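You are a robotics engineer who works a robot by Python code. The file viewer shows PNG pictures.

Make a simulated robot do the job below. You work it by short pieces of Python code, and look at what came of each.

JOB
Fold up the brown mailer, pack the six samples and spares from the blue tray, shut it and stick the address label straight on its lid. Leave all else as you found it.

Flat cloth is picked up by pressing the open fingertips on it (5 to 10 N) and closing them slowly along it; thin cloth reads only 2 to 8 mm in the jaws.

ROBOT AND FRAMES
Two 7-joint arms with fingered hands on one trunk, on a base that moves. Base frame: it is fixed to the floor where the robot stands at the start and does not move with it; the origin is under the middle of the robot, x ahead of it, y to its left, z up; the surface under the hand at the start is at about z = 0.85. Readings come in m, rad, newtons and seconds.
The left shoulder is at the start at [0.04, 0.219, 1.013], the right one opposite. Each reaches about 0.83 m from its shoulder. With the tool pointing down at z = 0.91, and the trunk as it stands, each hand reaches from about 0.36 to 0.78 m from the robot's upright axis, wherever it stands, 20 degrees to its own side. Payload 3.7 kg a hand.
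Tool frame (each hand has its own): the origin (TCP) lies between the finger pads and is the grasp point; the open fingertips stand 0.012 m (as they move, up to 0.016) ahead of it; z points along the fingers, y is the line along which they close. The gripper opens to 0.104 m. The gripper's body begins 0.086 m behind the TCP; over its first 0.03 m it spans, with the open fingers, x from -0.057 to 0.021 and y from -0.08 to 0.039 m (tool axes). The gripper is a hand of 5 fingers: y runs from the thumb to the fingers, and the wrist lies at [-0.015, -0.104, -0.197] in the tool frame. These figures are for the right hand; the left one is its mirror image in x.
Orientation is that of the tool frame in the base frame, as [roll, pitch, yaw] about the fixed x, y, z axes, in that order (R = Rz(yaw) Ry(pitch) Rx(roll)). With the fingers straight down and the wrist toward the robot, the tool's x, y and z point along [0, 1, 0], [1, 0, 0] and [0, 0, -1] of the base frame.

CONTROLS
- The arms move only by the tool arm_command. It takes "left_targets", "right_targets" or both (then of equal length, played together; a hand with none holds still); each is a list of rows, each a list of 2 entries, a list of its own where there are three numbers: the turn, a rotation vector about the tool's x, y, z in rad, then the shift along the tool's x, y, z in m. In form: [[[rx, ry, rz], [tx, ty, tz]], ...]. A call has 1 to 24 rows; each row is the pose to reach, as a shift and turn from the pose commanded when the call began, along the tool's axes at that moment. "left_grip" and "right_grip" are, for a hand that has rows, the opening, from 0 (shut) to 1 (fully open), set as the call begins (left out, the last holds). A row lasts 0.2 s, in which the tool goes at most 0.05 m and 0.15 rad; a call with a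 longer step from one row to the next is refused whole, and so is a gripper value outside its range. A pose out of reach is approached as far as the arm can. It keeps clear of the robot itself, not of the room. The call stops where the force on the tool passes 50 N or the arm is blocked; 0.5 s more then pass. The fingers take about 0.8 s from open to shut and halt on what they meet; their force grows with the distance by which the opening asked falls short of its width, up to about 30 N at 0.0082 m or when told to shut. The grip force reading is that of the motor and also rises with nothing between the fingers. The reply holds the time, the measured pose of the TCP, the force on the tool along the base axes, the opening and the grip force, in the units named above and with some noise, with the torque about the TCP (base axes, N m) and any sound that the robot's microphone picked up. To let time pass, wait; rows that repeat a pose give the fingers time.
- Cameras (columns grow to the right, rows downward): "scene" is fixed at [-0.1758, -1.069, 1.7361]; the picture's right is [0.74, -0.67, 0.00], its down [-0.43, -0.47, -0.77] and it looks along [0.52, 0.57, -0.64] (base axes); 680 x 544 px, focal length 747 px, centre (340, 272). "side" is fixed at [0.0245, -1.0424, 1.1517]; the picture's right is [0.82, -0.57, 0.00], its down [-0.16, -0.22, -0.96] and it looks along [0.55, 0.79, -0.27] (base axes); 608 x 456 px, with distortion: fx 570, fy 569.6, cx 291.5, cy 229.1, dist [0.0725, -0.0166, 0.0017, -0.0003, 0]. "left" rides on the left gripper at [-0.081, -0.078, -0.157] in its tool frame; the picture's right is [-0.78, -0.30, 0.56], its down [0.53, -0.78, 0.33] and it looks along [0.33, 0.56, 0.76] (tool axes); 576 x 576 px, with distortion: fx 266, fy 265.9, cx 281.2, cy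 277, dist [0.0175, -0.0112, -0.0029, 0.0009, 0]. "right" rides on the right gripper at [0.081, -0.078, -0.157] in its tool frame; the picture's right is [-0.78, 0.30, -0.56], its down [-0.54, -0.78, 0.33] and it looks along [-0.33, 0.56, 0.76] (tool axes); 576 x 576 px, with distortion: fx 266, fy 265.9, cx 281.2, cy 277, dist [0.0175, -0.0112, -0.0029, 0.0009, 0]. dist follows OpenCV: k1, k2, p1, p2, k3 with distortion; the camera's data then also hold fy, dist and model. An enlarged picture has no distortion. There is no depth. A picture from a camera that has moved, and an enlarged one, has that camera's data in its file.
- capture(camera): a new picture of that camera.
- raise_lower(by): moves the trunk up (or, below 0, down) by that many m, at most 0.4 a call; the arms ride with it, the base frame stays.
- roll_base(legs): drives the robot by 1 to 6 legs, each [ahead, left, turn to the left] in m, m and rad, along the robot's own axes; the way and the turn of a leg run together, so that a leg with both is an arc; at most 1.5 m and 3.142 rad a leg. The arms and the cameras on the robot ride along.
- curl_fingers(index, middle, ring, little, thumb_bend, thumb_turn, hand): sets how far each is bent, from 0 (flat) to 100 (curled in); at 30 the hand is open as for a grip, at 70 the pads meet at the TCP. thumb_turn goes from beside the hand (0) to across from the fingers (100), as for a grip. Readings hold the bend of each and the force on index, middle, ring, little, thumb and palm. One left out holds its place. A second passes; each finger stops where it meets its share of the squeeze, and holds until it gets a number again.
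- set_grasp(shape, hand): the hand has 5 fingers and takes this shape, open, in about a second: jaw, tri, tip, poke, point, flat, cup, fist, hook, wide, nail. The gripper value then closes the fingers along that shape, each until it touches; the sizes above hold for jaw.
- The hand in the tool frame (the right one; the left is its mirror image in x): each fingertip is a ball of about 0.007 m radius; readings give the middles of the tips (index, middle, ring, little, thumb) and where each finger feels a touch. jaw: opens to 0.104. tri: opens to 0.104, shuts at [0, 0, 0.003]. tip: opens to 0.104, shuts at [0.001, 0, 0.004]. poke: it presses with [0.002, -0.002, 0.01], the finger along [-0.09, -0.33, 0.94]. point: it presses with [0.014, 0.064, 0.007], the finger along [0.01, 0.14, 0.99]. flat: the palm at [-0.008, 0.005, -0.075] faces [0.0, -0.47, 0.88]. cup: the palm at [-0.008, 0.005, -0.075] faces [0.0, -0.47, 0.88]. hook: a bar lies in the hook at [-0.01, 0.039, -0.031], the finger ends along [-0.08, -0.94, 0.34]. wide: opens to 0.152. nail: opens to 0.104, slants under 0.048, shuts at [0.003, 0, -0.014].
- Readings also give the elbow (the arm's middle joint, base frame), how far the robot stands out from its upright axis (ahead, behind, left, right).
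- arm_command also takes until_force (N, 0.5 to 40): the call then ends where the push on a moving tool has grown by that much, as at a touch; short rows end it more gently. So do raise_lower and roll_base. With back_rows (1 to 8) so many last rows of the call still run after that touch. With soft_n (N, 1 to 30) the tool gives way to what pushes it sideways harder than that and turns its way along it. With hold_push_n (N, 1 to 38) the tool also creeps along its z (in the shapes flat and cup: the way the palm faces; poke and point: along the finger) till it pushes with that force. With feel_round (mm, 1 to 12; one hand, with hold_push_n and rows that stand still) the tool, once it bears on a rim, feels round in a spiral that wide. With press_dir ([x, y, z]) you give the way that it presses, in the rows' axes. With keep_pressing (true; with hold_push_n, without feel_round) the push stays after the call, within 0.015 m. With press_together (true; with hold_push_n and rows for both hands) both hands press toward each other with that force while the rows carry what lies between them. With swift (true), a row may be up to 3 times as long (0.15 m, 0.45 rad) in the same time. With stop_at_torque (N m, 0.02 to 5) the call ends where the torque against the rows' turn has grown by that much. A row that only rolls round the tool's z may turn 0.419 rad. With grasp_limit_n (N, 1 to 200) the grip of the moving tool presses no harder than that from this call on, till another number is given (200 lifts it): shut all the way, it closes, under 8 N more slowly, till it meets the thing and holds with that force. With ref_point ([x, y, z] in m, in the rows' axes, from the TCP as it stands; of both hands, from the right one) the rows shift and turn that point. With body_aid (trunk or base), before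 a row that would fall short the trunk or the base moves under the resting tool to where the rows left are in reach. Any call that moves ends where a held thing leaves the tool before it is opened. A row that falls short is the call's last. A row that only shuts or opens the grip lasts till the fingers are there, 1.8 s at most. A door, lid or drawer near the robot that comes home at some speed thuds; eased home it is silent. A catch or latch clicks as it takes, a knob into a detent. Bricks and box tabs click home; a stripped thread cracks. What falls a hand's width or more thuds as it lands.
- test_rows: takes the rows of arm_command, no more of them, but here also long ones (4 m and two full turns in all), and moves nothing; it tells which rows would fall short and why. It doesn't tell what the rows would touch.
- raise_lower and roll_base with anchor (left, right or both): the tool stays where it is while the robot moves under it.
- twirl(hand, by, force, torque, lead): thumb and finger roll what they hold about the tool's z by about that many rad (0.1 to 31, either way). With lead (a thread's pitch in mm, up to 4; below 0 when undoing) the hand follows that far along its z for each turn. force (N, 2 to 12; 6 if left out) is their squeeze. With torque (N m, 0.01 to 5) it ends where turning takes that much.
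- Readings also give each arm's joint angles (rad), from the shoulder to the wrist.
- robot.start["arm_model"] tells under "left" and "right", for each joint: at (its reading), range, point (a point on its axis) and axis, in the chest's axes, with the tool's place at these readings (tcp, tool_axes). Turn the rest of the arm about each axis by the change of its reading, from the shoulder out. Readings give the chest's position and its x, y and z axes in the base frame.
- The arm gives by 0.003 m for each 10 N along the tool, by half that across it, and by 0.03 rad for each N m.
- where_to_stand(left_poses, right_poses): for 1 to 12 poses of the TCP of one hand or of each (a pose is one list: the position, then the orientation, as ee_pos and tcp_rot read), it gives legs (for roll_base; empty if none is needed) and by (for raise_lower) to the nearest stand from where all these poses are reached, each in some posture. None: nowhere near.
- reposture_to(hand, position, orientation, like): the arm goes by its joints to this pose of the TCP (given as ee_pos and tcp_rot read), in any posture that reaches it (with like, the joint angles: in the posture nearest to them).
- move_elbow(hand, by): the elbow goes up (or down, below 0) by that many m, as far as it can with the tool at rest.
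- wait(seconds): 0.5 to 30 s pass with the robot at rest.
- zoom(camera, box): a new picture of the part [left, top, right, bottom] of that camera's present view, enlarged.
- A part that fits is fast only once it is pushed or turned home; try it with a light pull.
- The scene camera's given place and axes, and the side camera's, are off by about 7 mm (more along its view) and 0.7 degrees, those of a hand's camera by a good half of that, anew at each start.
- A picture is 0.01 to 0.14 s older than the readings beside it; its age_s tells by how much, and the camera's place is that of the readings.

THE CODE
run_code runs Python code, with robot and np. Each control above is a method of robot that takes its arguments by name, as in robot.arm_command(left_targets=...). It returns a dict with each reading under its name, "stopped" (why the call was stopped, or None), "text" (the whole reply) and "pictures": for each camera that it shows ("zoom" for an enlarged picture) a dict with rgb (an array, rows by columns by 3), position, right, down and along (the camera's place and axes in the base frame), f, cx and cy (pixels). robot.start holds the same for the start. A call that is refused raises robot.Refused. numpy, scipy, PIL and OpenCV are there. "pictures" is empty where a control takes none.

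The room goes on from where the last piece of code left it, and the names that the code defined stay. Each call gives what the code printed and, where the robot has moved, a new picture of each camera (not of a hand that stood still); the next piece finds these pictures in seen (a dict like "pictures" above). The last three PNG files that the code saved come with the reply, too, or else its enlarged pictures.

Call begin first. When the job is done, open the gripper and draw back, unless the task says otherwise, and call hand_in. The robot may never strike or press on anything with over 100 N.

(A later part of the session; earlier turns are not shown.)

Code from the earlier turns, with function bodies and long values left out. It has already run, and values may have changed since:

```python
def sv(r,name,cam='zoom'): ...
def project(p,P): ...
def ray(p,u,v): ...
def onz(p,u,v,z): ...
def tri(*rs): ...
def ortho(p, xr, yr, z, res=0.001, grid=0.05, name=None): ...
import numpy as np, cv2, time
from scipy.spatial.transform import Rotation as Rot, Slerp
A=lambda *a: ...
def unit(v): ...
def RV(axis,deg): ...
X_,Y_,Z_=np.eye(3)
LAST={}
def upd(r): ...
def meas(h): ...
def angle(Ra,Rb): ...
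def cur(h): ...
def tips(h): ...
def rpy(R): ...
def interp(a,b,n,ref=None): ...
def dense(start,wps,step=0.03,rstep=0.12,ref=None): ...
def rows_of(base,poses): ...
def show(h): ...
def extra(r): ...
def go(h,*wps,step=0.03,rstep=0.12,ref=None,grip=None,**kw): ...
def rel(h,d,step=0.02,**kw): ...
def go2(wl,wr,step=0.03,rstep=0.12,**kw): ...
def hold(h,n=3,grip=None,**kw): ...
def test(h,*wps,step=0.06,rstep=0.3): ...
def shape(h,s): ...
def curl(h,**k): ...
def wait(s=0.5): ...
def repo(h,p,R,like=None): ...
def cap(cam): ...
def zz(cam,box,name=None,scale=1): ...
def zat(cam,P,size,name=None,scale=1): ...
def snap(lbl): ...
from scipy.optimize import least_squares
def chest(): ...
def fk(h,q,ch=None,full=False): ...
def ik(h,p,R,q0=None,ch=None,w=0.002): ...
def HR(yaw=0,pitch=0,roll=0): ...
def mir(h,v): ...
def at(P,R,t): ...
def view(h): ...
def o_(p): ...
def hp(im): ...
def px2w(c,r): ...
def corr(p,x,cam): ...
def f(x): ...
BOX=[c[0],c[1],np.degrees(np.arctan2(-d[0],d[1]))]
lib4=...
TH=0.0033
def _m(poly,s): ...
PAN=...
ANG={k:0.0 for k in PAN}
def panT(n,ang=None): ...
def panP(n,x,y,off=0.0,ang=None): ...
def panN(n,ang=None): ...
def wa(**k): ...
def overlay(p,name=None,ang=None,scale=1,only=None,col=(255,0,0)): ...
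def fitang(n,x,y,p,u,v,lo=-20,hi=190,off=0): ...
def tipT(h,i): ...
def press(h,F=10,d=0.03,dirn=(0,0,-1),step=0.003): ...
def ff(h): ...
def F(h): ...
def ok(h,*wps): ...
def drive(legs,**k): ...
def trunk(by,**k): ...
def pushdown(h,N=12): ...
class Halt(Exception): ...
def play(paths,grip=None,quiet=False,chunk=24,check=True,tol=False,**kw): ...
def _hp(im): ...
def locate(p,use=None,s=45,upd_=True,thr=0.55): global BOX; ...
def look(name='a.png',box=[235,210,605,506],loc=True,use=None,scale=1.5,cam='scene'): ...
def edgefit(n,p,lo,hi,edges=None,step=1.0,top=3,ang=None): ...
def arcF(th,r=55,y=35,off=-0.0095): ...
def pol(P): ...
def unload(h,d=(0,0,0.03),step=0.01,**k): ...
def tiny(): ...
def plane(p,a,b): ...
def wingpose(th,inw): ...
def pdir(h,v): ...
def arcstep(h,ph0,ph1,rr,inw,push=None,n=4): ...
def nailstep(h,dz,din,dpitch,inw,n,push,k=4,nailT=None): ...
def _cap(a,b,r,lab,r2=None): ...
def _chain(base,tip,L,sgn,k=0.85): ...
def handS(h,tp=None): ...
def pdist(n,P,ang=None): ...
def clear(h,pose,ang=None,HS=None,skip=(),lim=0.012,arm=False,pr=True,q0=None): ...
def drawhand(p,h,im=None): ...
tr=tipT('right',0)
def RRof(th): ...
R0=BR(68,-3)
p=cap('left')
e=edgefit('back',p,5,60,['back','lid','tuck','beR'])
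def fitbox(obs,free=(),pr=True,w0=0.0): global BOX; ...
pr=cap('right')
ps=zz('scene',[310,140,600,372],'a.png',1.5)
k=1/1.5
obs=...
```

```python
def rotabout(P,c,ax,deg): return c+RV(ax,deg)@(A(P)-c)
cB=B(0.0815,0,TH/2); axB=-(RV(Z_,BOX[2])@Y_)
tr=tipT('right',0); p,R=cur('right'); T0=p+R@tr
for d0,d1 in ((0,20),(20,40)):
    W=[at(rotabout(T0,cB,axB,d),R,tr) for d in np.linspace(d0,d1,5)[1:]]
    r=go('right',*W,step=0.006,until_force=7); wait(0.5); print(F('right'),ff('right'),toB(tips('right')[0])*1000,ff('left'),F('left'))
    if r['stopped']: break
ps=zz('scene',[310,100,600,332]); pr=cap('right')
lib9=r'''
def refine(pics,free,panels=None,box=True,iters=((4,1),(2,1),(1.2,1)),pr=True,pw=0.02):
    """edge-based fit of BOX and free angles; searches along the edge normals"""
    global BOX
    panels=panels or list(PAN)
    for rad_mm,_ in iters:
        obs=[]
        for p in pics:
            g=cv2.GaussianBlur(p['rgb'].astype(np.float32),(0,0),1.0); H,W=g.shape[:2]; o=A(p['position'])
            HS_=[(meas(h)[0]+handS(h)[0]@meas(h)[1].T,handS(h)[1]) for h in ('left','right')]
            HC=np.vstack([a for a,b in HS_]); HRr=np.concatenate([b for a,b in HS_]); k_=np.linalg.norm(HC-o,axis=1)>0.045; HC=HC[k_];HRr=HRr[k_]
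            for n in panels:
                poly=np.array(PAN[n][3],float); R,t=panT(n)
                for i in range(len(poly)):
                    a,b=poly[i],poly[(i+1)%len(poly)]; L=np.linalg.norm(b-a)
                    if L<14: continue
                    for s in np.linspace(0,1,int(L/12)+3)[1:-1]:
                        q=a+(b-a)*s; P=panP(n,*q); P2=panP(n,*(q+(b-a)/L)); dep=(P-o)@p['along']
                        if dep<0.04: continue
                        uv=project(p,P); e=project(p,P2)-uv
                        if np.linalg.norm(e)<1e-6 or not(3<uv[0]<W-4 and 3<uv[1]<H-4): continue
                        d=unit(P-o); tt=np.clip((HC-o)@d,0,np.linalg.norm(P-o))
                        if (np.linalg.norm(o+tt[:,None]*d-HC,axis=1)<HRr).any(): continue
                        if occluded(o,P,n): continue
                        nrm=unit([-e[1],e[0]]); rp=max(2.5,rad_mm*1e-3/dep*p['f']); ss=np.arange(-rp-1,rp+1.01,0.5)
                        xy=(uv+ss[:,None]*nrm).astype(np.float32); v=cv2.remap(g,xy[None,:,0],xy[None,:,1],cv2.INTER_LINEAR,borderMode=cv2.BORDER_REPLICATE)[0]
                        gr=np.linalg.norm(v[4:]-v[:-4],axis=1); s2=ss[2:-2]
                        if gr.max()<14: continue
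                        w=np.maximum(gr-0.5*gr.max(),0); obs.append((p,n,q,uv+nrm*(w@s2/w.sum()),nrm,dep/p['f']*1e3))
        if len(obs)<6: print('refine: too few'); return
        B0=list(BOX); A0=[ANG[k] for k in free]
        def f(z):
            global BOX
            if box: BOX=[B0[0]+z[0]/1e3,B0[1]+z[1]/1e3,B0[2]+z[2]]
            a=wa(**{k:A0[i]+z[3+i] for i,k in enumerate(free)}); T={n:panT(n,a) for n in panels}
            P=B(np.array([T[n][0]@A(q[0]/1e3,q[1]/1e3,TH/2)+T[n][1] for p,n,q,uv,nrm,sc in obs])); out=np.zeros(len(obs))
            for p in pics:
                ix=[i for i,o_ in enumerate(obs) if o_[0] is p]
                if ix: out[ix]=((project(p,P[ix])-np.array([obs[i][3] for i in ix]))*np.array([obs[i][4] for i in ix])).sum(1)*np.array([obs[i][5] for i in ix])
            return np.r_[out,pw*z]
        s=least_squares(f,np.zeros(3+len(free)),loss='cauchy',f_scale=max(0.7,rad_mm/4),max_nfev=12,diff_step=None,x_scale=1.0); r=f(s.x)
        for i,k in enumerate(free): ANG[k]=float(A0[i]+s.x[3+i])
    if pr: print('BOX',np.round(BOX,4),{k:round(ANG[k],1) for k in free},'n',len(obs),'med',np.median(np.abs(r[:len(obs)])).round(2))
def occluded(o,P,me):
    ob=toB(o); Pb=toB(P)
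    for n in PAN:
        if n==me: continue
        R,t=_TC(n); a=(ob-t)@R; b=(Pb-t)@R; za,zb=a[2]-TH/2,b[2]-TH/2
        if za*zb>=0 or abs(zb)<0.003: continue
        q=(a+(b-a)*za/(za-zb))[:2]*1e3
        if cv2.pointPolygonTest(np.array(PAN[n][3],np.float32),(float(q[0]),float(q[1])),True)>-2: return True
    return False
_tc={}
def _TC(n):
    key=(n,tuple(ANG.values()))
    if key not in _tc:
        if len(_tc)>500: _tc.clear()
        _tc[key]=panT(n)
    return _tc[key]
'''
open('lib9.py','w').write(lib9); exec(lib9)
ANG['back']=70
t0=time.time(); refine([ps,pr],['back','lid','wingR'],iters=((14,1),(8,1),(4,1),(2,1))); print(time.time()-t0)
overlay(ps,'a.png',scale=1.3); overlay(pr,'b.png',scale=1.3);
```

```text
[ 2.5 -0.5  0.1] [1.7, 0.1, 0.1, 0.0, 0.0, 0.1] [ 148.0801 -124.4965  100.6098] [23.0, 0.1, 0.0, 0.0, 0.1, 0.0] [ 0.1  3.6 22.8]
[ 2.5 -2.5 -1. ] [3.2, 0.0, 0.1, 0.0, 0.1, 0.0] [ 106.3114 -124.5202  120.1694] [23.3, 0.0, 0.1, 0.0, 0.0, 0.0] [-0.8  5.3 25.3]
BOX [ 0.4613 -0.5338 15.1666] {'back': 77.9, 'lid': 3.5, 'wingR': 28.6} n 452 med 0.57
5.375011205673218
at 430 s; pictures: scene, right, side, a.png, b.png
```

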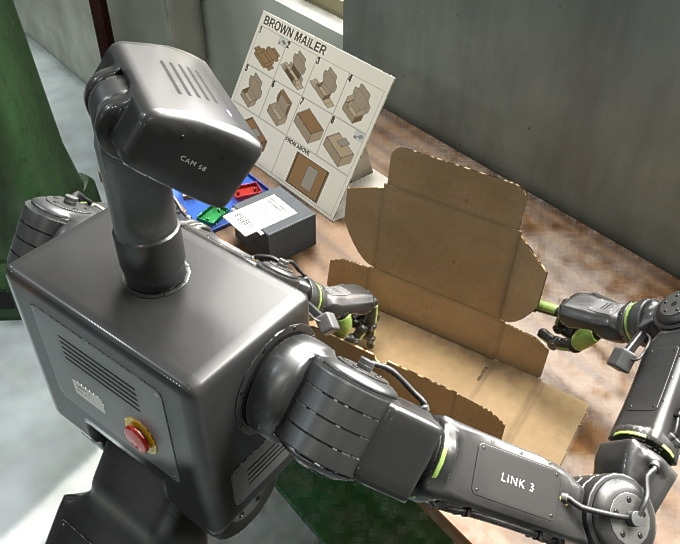

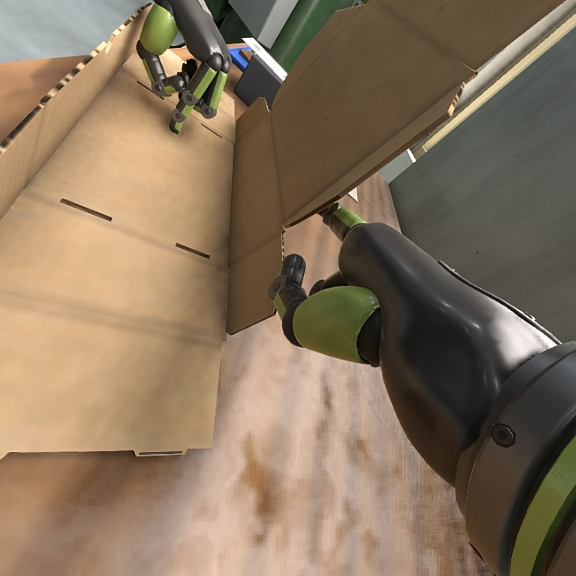

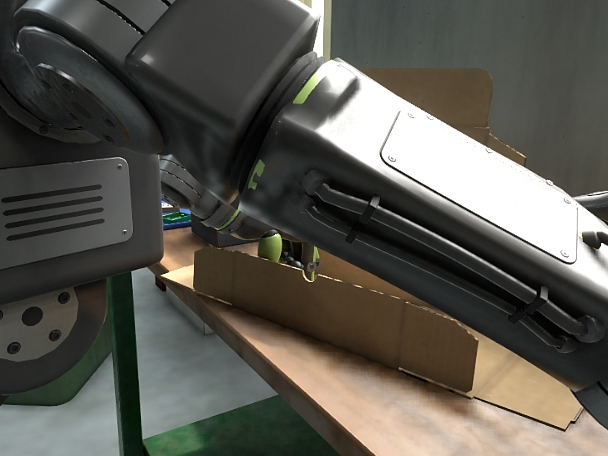

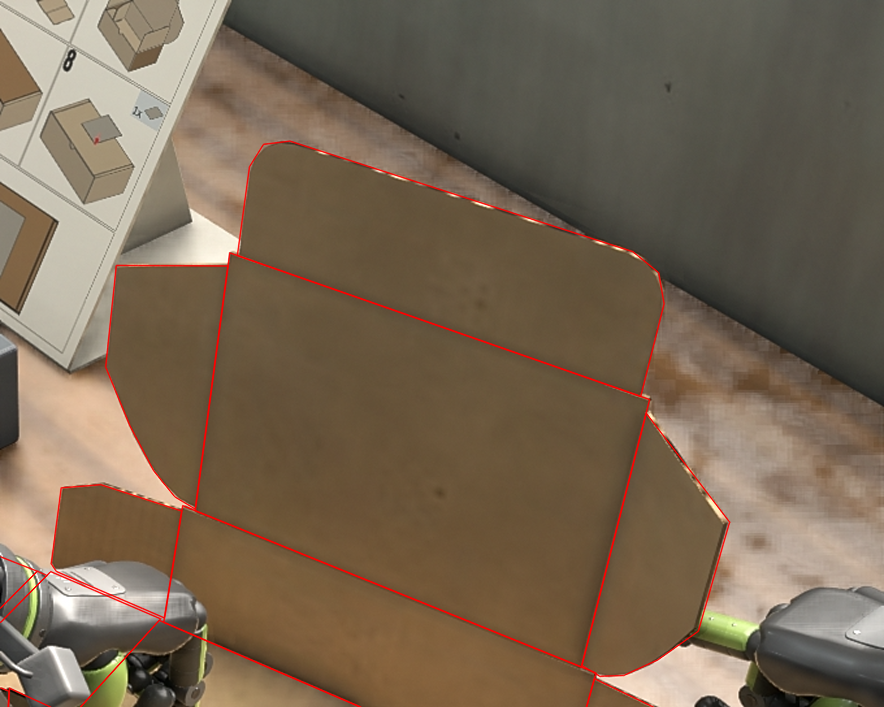

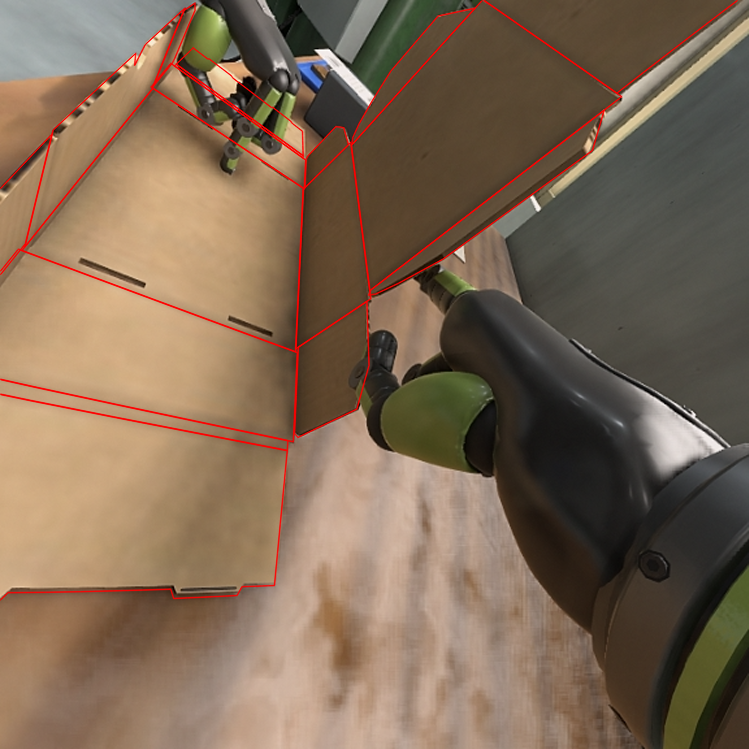

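```python
cB=B(0.0815,0,TH/2); axB=-(RV(Z_,BOX[2])@Y_)
tr=tipT('right',0); p,R=cur('right'); T0=p+R@tr
Rend=BR(85,8)
clear('right',at(rotabout(T0,cB,axB,39),Rend,tr),wa(back=116,lid=5),arm=True)
clear('left',meas('left'),wa(back=116,lid=5))
def Rmix(Ra,Rb,t): return Ra@Rot.from_rotvec(Rot.from_matrix(Ra.T@Rb).as_rotvec()*t).as_matrix()
for d0,d1 in ((0,18),(18,30),(30,38)):
    W=[at(rotabout(T0,cB,axB,d),Rmix(R,Rend,d/39),tr) for d in np.linspace(d0,d1,5)[1:]]
    r=go('right',*W,step=0.006,until_force=6); wait(0.5); print(F('right'),ff('right'),toB(tips('right')[0])*1000,ff('left'),F('left'))
    ANG['back']=78+d1
    if r['stopped']: break
ps=zz('scene',[270,100,600,364]); pr=cap('right')
refine([ps,pr],['back','lid','wingR'],iters=((14,1),(8,1),(4,1),(2,1)))
overlay(ps,'a.png',scale=1.3);
```

```text
[(1, 'wingR', 'index_tip'), (4, 'lid', 'index_tip')] ikerr 0.0000 q [ 0.68  0.95 -0.45  1.51  1.83 -1.62 -1.23]
[(-2, 'base', 'index_tip'), (1, 'front', 'thenar'), (2, 'lid', 'palm'), (2, 'table', 'index_tip'), (3, 'wingL', 'palm'), (10, 'feL', 'wrist')] 
[ 1.8 -0.1  1.5] [1.9, 0.0, 0.1, 0.0, 0.0, 0.0] [  57.2941 -124.2106  119.6415] [22.5, 0.1, 0.1, 0.0, 0.1, 0.0] [-0.5  4.7 22.4]
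[ 2.5 -0.6  0.3] [1.6, 0.0, 0.1, 0.1, 0.1, 0.1] [  52.035  -131.221   108.2744] [23.0, 0.1, 0.0, 0.0, 0.0, 0.0] [-0.1  5.8 22.3]
[ 3.6 -0.5  0. ] [2.9, 0.0, 0.0, 0.1, 0.1, 0.1] [  20.9142 -129.8999  100.1724] [23.4, 1.1, 0.0, 0.0, 0.1, 0.1] [-1.2  4.3 22.6]
BOX [ 0.4611 -0.5333 14.9554] {'back': 118.5, 'lid': -0.1, 'wingR': 40.9} n 366 med 0.92
at 437 s; pictures: scene, right, side, a.png
```

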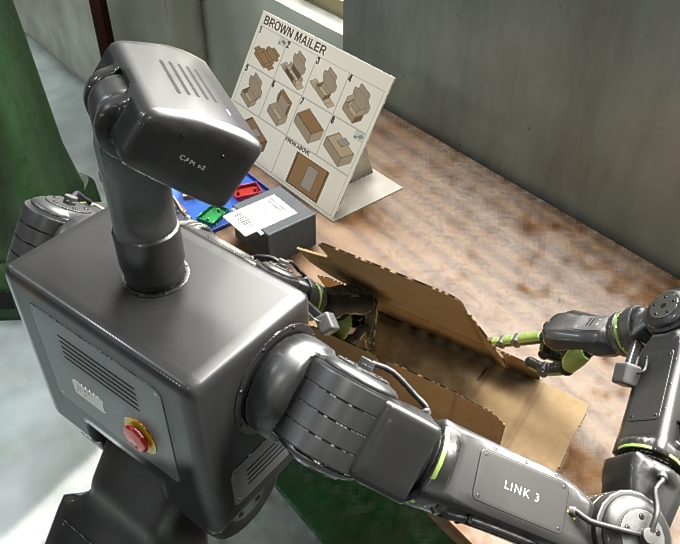

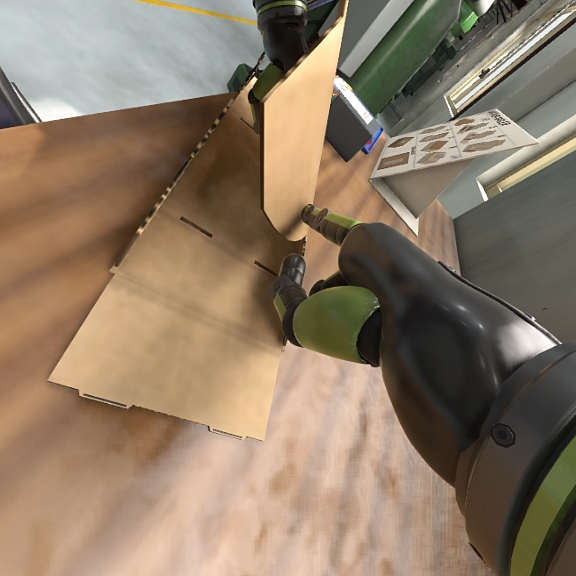

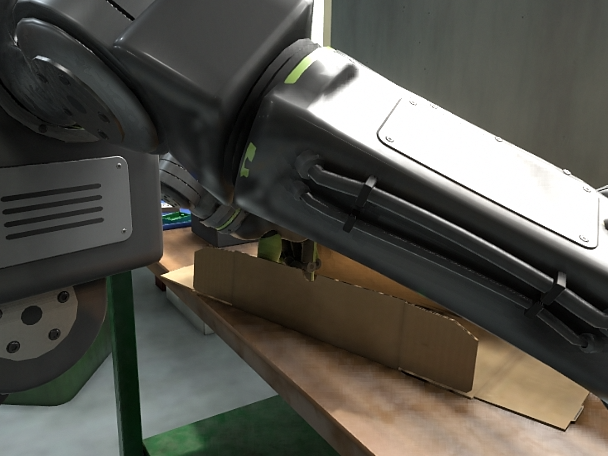

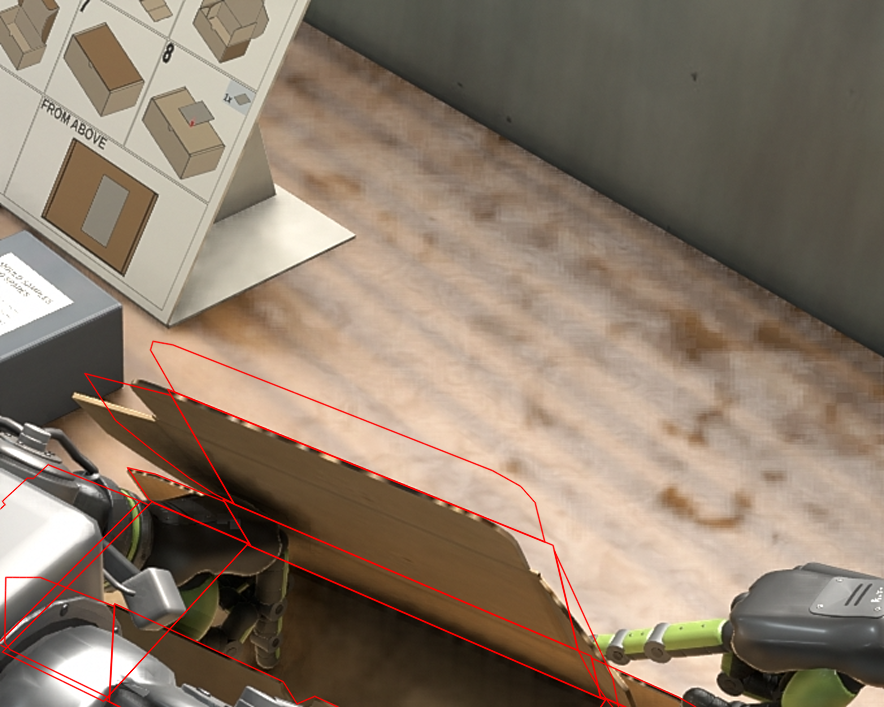

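```python
wait(10); print(F('right'),ff('right'),ff('left'))
p,R=cur('right'); T0=p+R@tr
W=[at(rotabout(T0,cB,axB,-d)-RV(Z_,BOX[2])@Y_*0.0008*d,R,tr) for d in (10,20,30,40,50)]
go('right',*W,step=0.008,until_force=6); wait(1); print(F('right'),ff('right'))
ps=zz('scene',[270,100,600,364]); pr=cap('right')
ANG['lid']=1; ANG['wingR']=25
e=edgefit('back',ps,70,112,['back','lid','tuck','wingL']); print(e); ANG['back']=e[0][0]
refine([ps,pr],['back','lid','wingR','front'],iters=((8,1),(4,1),(2,1)))
overlay(ps,'a.png',scale=1.3);overlay(pr,'b.png',scale=1.3);
```

```text
[ 1.2 -0.7  0.1] [1.3, 0.0, 0.1, 0.0, 0.1, 0.0] [23.9, 0.0, 0.0, 0.0, 0.1, 0.0]
[-0.7 -0.6  0.7] [0.0, 0.0, 0.0, 0.0, 0.0, 0.0]
[(93.0, 32.5), (107.0, 12.0), (81.0, 11.8)]
BOX [ 0.4626 -0.5331 15.2496] {'back': 92.9, 'lid': 1.6, 'wingR': 26.4, 'front': 94.7} n 371 med 0.72
at 453 s; pictures: scene, right, side, a.png, b.png
```

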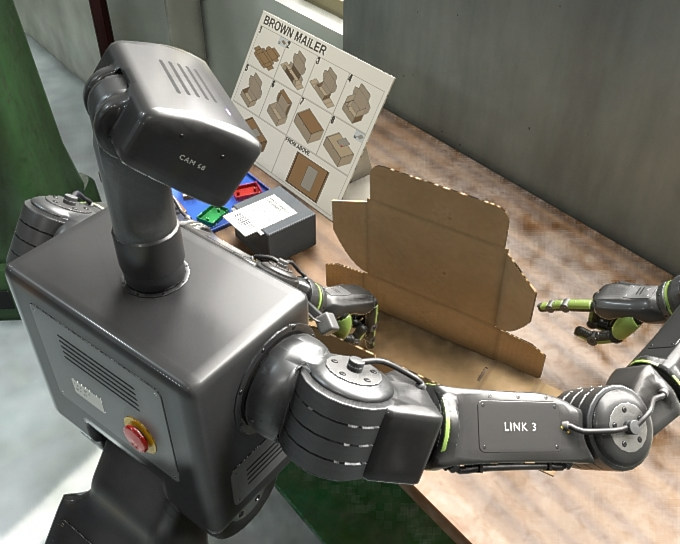

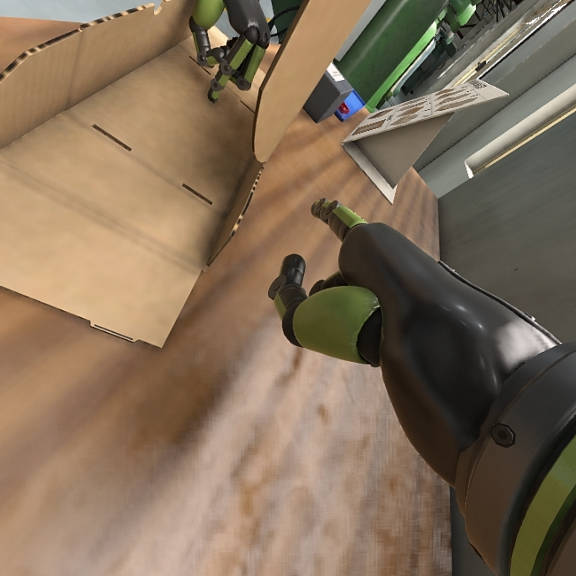

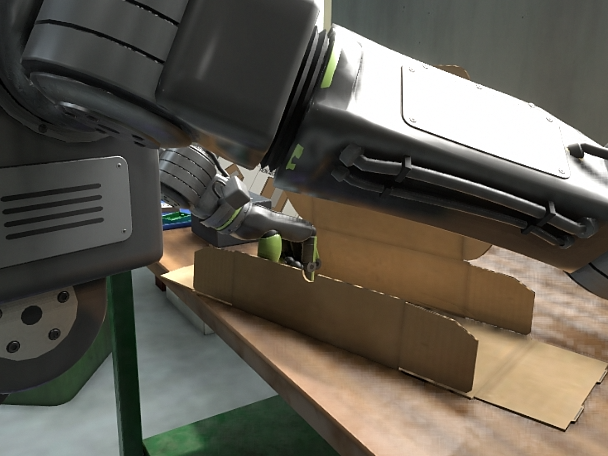

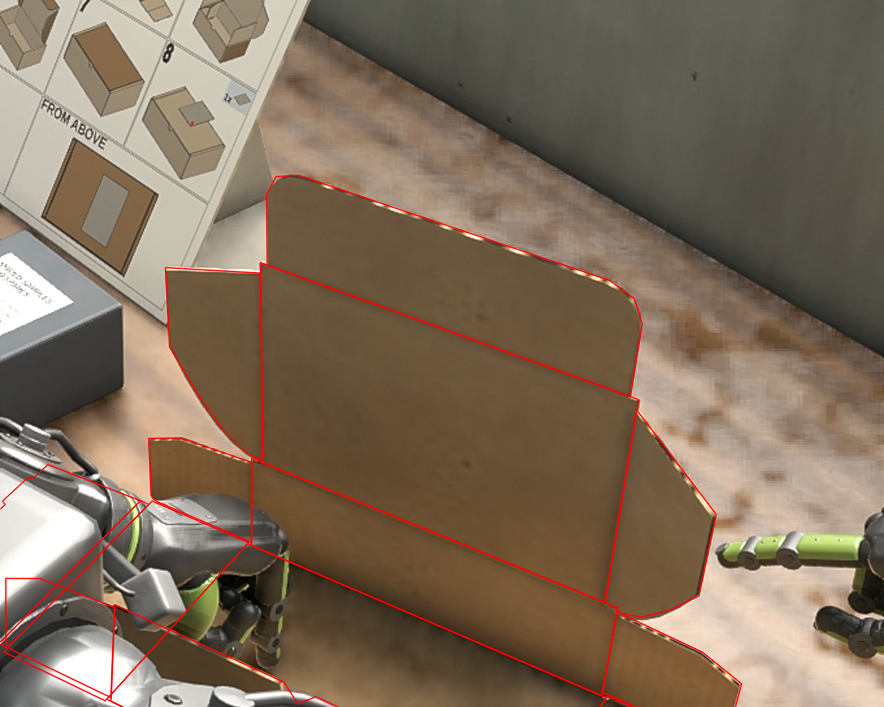

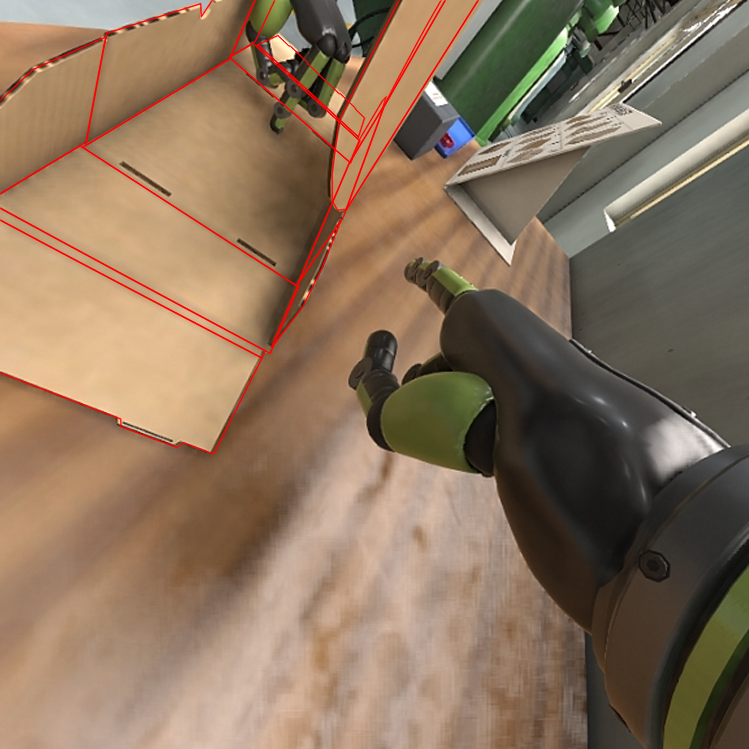

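```python
libA=r'''
def earP(n,phi,r=60,z=36,off=-0.0085):
    sx=1 if n[0]=='b' else -1; sy=1 if n[2]=='L' else -1
    return panP(n,sx*(81.5+z),sy*(122.5+r),off,wa(**{n:phi}))
def views(h,size=0.42,c=None):
    c=B(0,0,0.06) if c is None else c
    return zat('scene',c,size+0.25),cap(h)
'''
open('libA.py','w').write(libA); exec(libA)
tr=tipT('right',0); RE=BR(82,0); HSR=handS('right')
for phi in (-8,20,60,90,116): print(phi,end=' '); clear('right',at(earP('beR',phi),RE,tr),wa(beR=max(0,phi)),HSR,arm=True)
for phi in (-8,20,60,90,116): print(phi,end=' '); clear('right',at(earP('feR',phi),RE,tr),wa(feR=max(0,phi),beR=88),HSR,arm=True)
```

```text
-8 [(8, 'beR', 'index')] ikerr 0.0000 q [ 0.89  0.8  -0.6   1.06  1.6  -1.64 -1.46]
20 [(0, 'beR', 'index_tip')] ikerr 0.0000 q [ 0.78  0.88 -0.56  1.22  1.65 -1.62 -1.41]
60 [(0, 'beR', 'index_tip')] ikerr 0.0000 q [ 0.64  0.98 -0.52  1.45  1.71 -1.54 -1.31]
90 [(0, 'beR', 'index_tip')] ikerr 0.0000 q [ 0.59  0.99 -0.52  1.58  1.7  -1.48 -1.22]
116 [(0, 'beR', 'index_tip')] ikerr 0.0000 q [ 0.6   0.95 -0.54  1.63  1.66 -1.47 -1.14]
-8 [(8, 'feR', 'index')] ikerr 0.0001 q [ 0.66  1.56 -1.    1.85  2.15 -1.1  -1.5 ]
20 [(0, 'feR', 'index_tip')] ikerr 0.0001 q [ 0.57  1.44 -0.83  1.75  2.08 -1.19 -1.44]
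60 [(0, 'feR', 'index_tip')] ikerr 0.0001 q [ 0.47  1.23 -0.57  1.69  1.89 -1.33 -1.31]
90 [(0, 'feR', 'index_tip')] ikerr 0.0001 q [ 0.48  1.13 -0.53  1.72  1.79 -1.37 -1.21]
116 [(0, 'feR', 'index_tip')] ikerr 0.0001 q [ 0.47  1.1  -0.53  1.8   1.74 -1.35 -1.12]
at 453 s; pictures: none, as the robot has not moved
```

```python
def foldear(h,n,RE,t,end=116,r=60,start=-10,holdt=3):
    sy=1 if n[2]=='L' else -1; ey=RV(Z_,BOX[2])@Y_
    for ph in ((start,15,35,50),(65,80,95),(105,end)):
        q=go(h,*[at(earP(n,p_,r),RE,t) for p_ in ph],step=0.006,until_force=5); wait(0.5)
        print(ph[-1],F(h),ff(h),(toB(tips(h)[0])*1000).round(0))
        if q['stopped']: return False
    wait(holdt)
    go(h,*[at(earP(n,p_,r),RE,t) for p_ in (end-12,end-24)],at(earP(n,end-30,r)+ey*sy*0.025,RE,t),step=0.008,until_force=5)
    return True
ey=RV(Z_,BOX[2])@Y_; ex=RV(Z_,BOX[2])@X_
go('right',at(earP('beR',-10)-ey*0.02+ex*0.02+Z_*0.03,RE,tr),at(earP('beR',-10)+ex*0.005,RE,tr),step=0.02)
foldear('right','beR',RE,tr)
ps,pr=views('right'); e=edgefit('beR',pr,50,120); print(e); ANG['beR']=e[0][0]
refine([ps,pr],['back','lid','beR','front'],iters=((6,1),(3,1),(2,1)))
overlay(pr,'b.png',scale=1.3);
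```

```text
50 [ 1.9 -0.7  0.9] [2.1, 0.0, 0.0, 0.2, 0.0, 0.0] [  33. -159.   45.]
95 [ 0.7 -0.7 -0.4] [0.4, 0.1, 0.0, 0.1, 0.0, 0.0] [  19. -132.   28.]
116 [ 0.3 -0.6 -0.8] [0.3, 0.0, 0.0, 0.0, 0.0, 0.0] [   9. -107.   33.]
[(64.0, 34.8), (51.0, 27.5), (81.0, 24.5)]
BOX [ 0.4673 -0.5346 17.5675] {'back': 85.4, 'lid': 10.7, 'beR': 72.5, 'front': 95.4} n 379 med 0.92
at 469 s; pictures: scene, right, left, side, b.png
```

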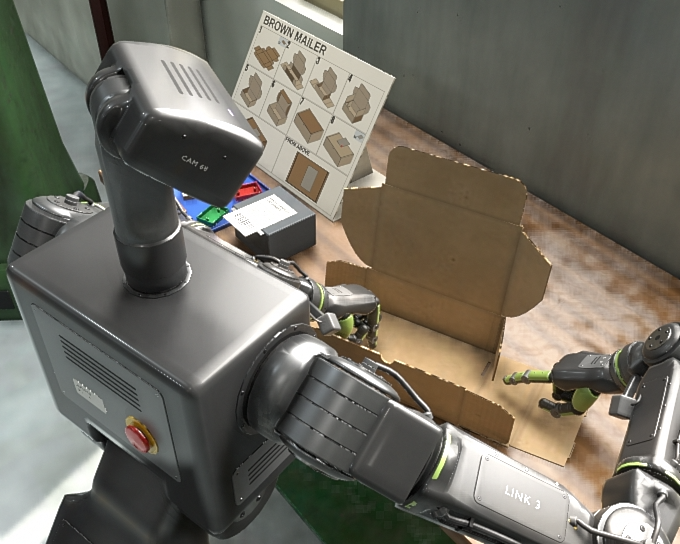

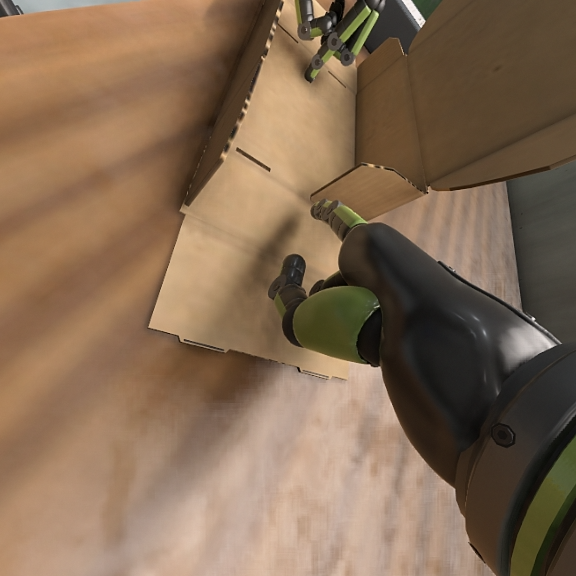

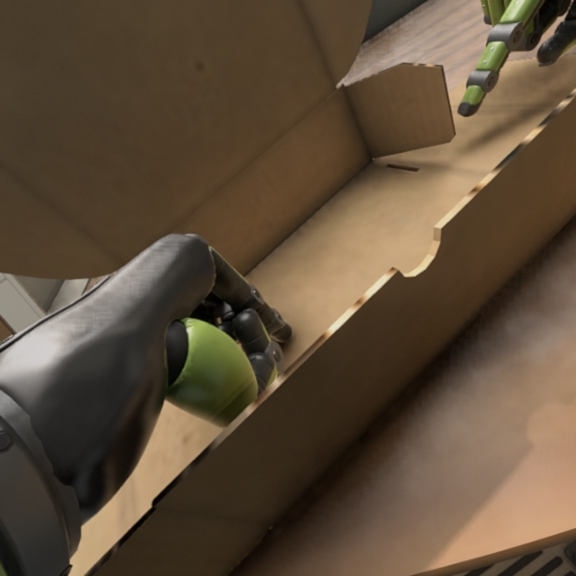

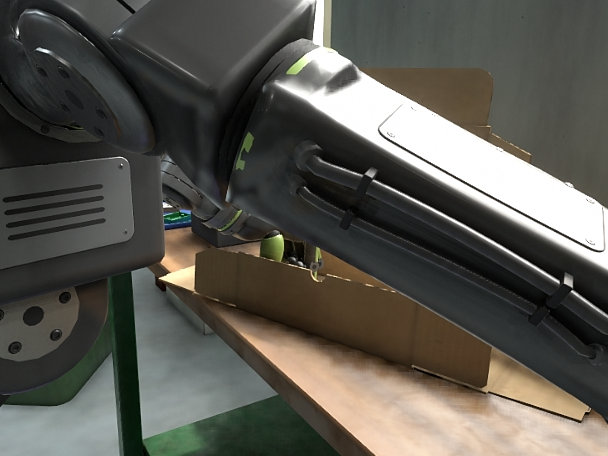

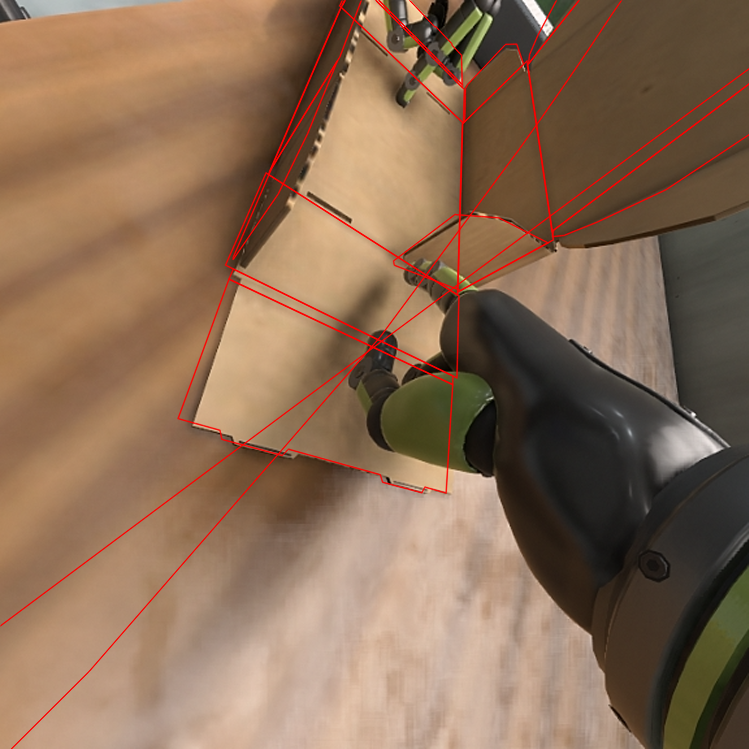

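```python
pl=cap('left')
ANG['lid']=1; ANG['back']=84
e=edgefit('back',ps,70,112,['back','lid','tuck','wingL']); print(e)
refine([ps,pr,pl],['back','lid','beR','front','wingR'],iters=((15,1),(10,1),(6,1),(3,1),(2,1)))
overlay(ps,'a.png',scale=1.5); overlay(pr,'b.png',scale=1.3); print(toB(tips('left')[0]),tips('left')[0],LAST['left_fingertips'][0],LAST['chest position']); show('left')
```

```text
[(81.0, 38.8), (110.0, 20.9), (99.0, 19.0)]
BOX [ 0.4683 -0.5353 18.4846] {'back': 80.4, 'lid': 1.0, 'beR': 76.3, 'front': 95.3, 'wingR': 26.4} n 601 med 0.69
[-0.0049  0.0615  0.0088] [ 0.4442 -0.4785  0.8588] [-0.0023, 0.0043, 0.0044] [0.0622, -0.5242, 1.1667]
left p [ 0.4393 -0.4752  0.8616] rpy [166.9  10.4  84.5] F [8.1, -1.2, 23.5] gap 0.0 ff [23.9, 0.0, 0.0, 0.0, 0.1, 0.1] q [ 0.95  0.51 -1.54  2.26  0.13 -1.42  1.52]
at 469 s; pictures: a.png, b.png
```

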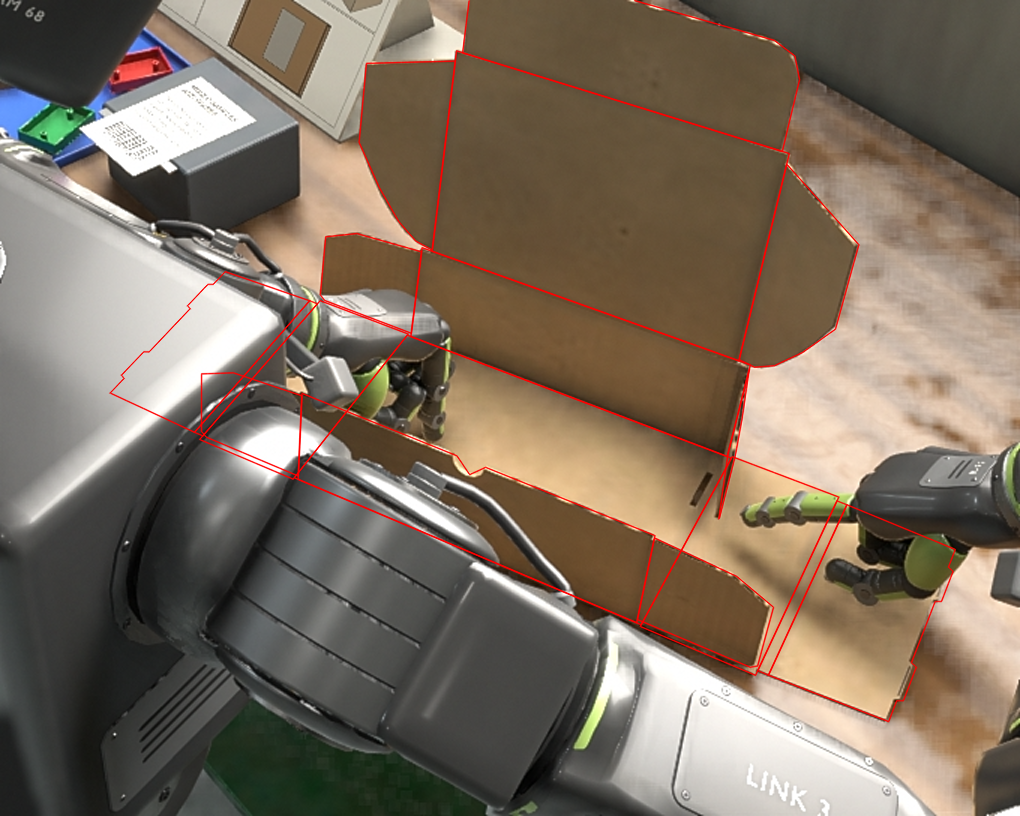

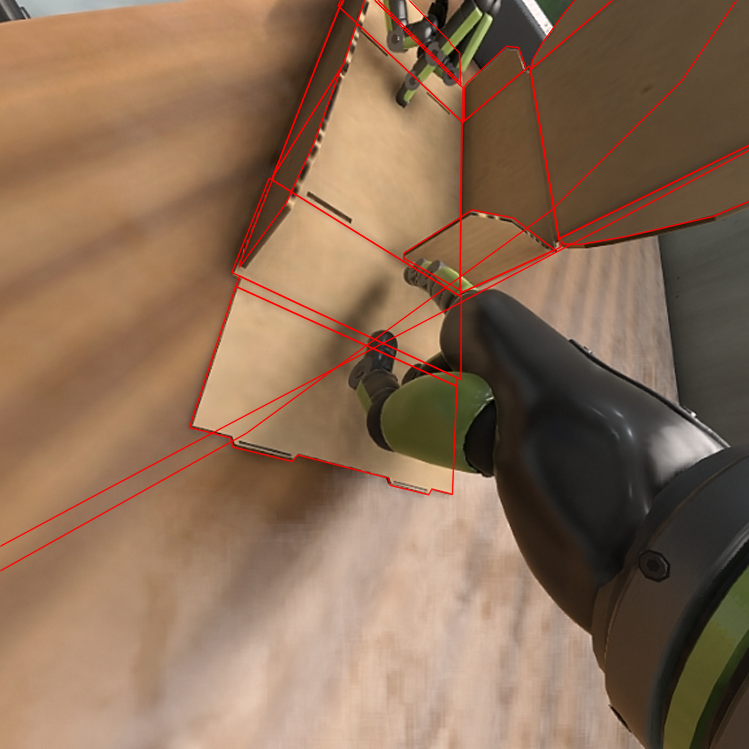

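```python
rel('right',-ey*0.04+Z_*0.02)
unload('left',(0.004,0,0.025),step=0.006); 
p,R=meas('left'); go('left',(p+A(0.0,0,0.06),R),step=0.02)
RL=BR(-80,0)
go('left',(B(-0.015,0.05,0.13),BR(-50,5)),(B(-0.015,0.045,0.11),RL),step=0.02)
shape('left','jaw')
ps,pl=views('left'); pr=cap('right')
refine([ps,pr,pl],['back','lid','beR','front'],iters=((12,1),(6,1),(3,1),(2,1)))
HP=(B(-0.012,0.042,0.014),BR(-80,0)); clear('left',HP,arm=True,lim=0.025)
overlay(pl,'a.png',scale=1.3);
```

```text
BOX [ 0.4672 -0.5342 18.4215] {'back': 80.7, 'lid': 0.7, 'beR': 76.1, 'front': 95.5} n 818 med 0.95
[(0, 'base', 'index_tip'), (3, 'table', 'index_tip'), (19, 'outL', 'thumb_tip')] ikerr 0.0000 q [ 1.15  0.48 -1.45  1.96  1.05 -1.    0.23]
at 478 s; pictures: scene, right, left, side, a.png
```

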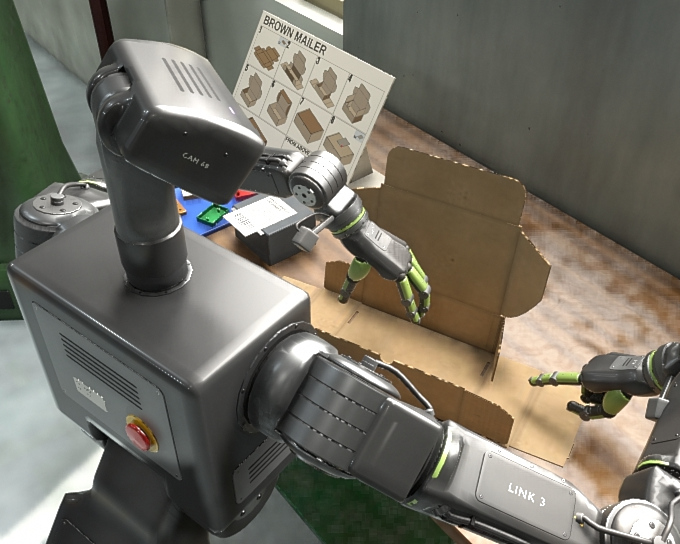

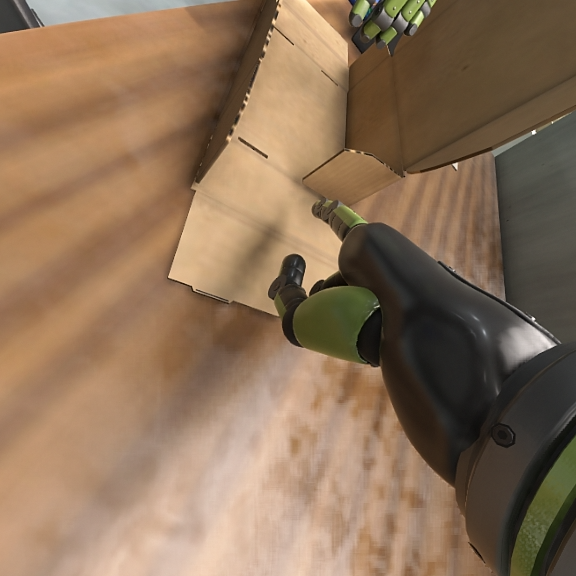

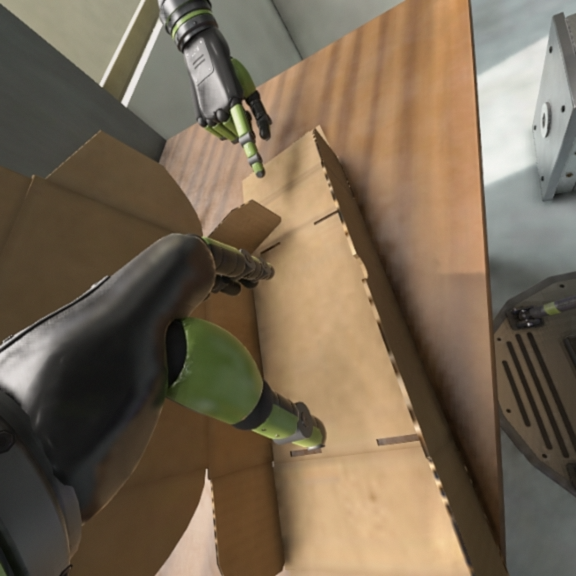

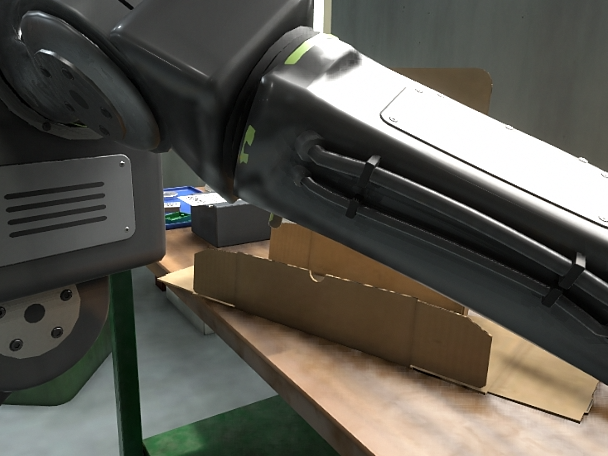

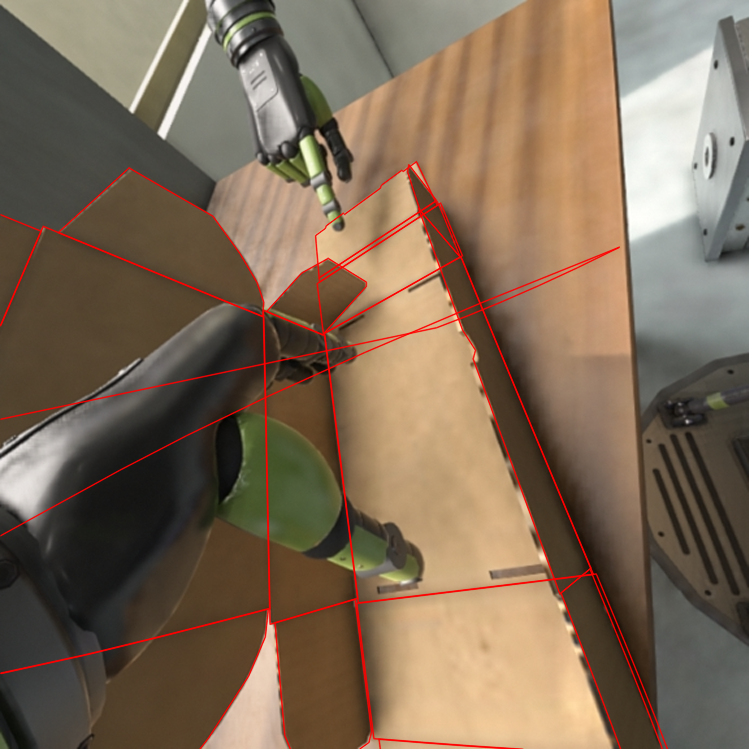

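```python
lib9=lib9.replace("if dep<0.04: continue","if dep<0.04 or np.linalg.norm(P-o)>1.9*dep: continue"); open('lib9.py','w').write(lib9); exec(lib9)
lib4=lib4.replace("        if ((P-p['position'])@p['along']).min()<0.02: continue\n        Q=np.vstack([np.linspace(P[i],P[(i+1)%len(P)],6) for i in range(len(P))])\n        uv=(project(p,Q)+0.5)*scale-0.5\n        cv2.polylines(im,[np.round(uv*16).astype(np.int32)],True,col,1,cv2.LINE_AA,4)",
"        Q=np.vstack([np.linspace(P[i],P[(i+1)%len(P)],8) for i in range(len(P))]); dd=Q-p['position']; g=np.linalg.norm(dd,axis=1)<1.95*(dd@p['along'])\n        uv=np.round(np.clip((project(p,Q)+0.5)*scale-0.5,-9e3,9e3)*16).astype(int)\n        for i in range(len(Q)-1):\n            if g[i] and g[i+1] and not (hid and occluded(A(p['position']),(Q[i]+Q[i+1])/2,n)): cv2.line(im,tuple(map(int,uv[i])),tuple(map(int,uv[i+1])),col,1,cv2.LINE_AA,4)").replace("only=None,col=(255,0,0))","only=None,col=(255,0,0),hid=True)")
open('lib4.py','w').write(lib4); _a=dict(ANG); exec(lib4); ANG.update(_a)
RL=BR(-80,1)
go('left',(B(-0.012,0.042,0.03),RL),step=0.02); press('left',3); pushdown('left',18)
ey=RV(Z_,BOX[2])@Y_; ex=RV(Z_,BOX[2])@X_
rel('right',Z_*0.06-ey*0.02); shape('right','point'); wait(0.5)
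tr=tipT('right',0); print(tr); HSR=handS('right')
RE=BR(60,0)
for phi in (-10,20,60,90,116): print(phi,end=' '); clear('right',at(earP('feR',phi,60,40),RE,tr),wa(feR=max(0,phi)),HSR,arm=True)
ps,pl=views('left'); refine([ps,pl],['back','beR','front'],iters=((6,1),(3,1),(2,1))); tiny()
```

```text
left p [ 0.4433 -0.4987  0.8618] rpy [178.1  -0.3  28.8] F [-1.2, 3.5, 18.4] gap 0.0972 ff [0.1, 11.7, 0.1, 0.0, 7.1, 0.0] q [ 1.13  0.5  -1.45  1.97  1.03 -0.96  0.23]
[0.0142 0.0624 0.0003]
-10 [(6, 'feR', 'index')] ikerr 0.0001 q [ 0.58  1.7  -0.94  2.07  2.11 -0.81 -1.11]
20 [(-6, 'feR', 'index')] ikerr 0.0001 q [ 0.49  1.57 -0.77  1.98  2.02 -0.9  -1.03]
60 [(-7, 'feR', 'index')] ikerr 0.0001 q [ 0.34  1.33 -0.46  1.93  1.79 -1.09 -0.85]
90 [(-7, 'feR', 'index')] ikerr 0.0001 q [ 0.34  1.17 -0.39  1.96  1.64 -1.2  -0.73]
116 [(-5, 'feR', 'index')] ikerr 0.0001 q [ 0.34  1.11 -0.38  2.03  1.55 -1.22 -0.63]
BOX [ 0.4682 -0.5346 18.3959] {'back': 81.3, 'beR': 76.5, 'front': 94.4} n 437 med 1.03
at 488 s; pictures: scene, right, left, side, z.png
```

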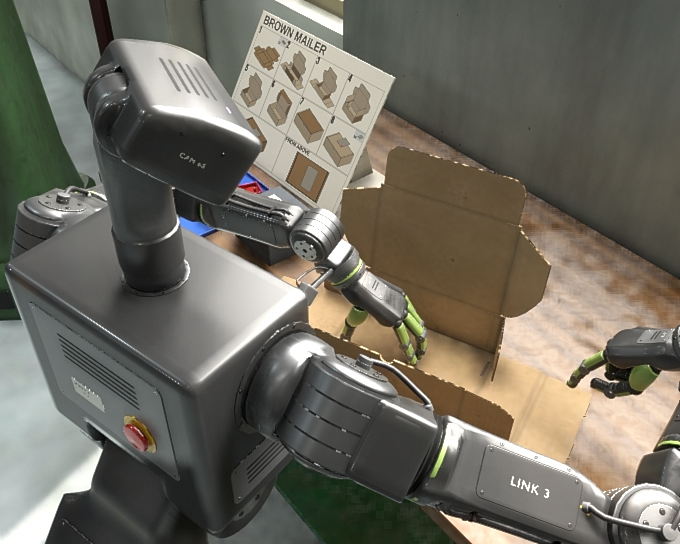

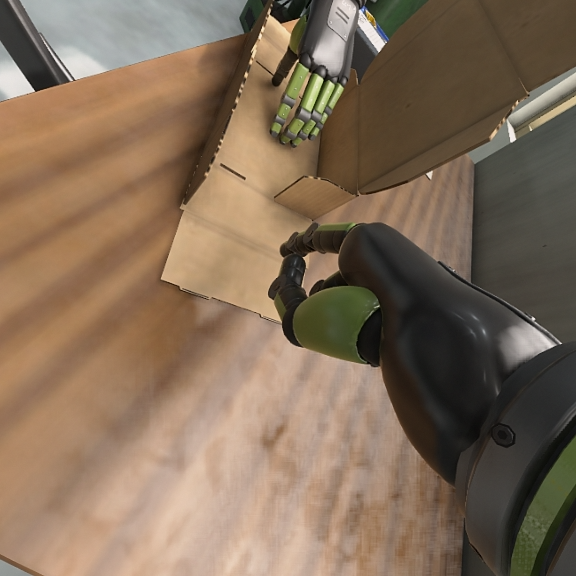

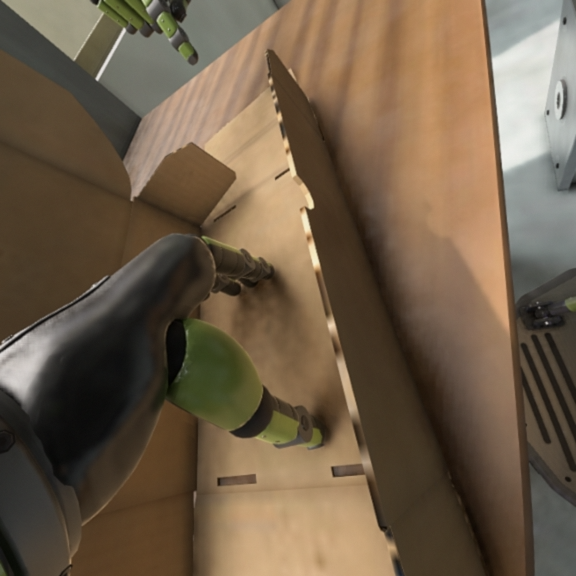

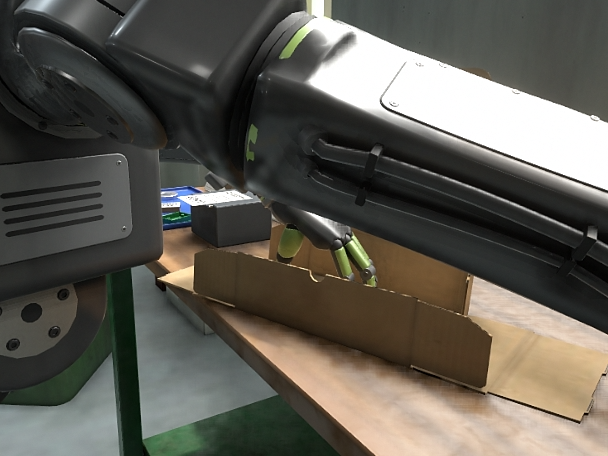

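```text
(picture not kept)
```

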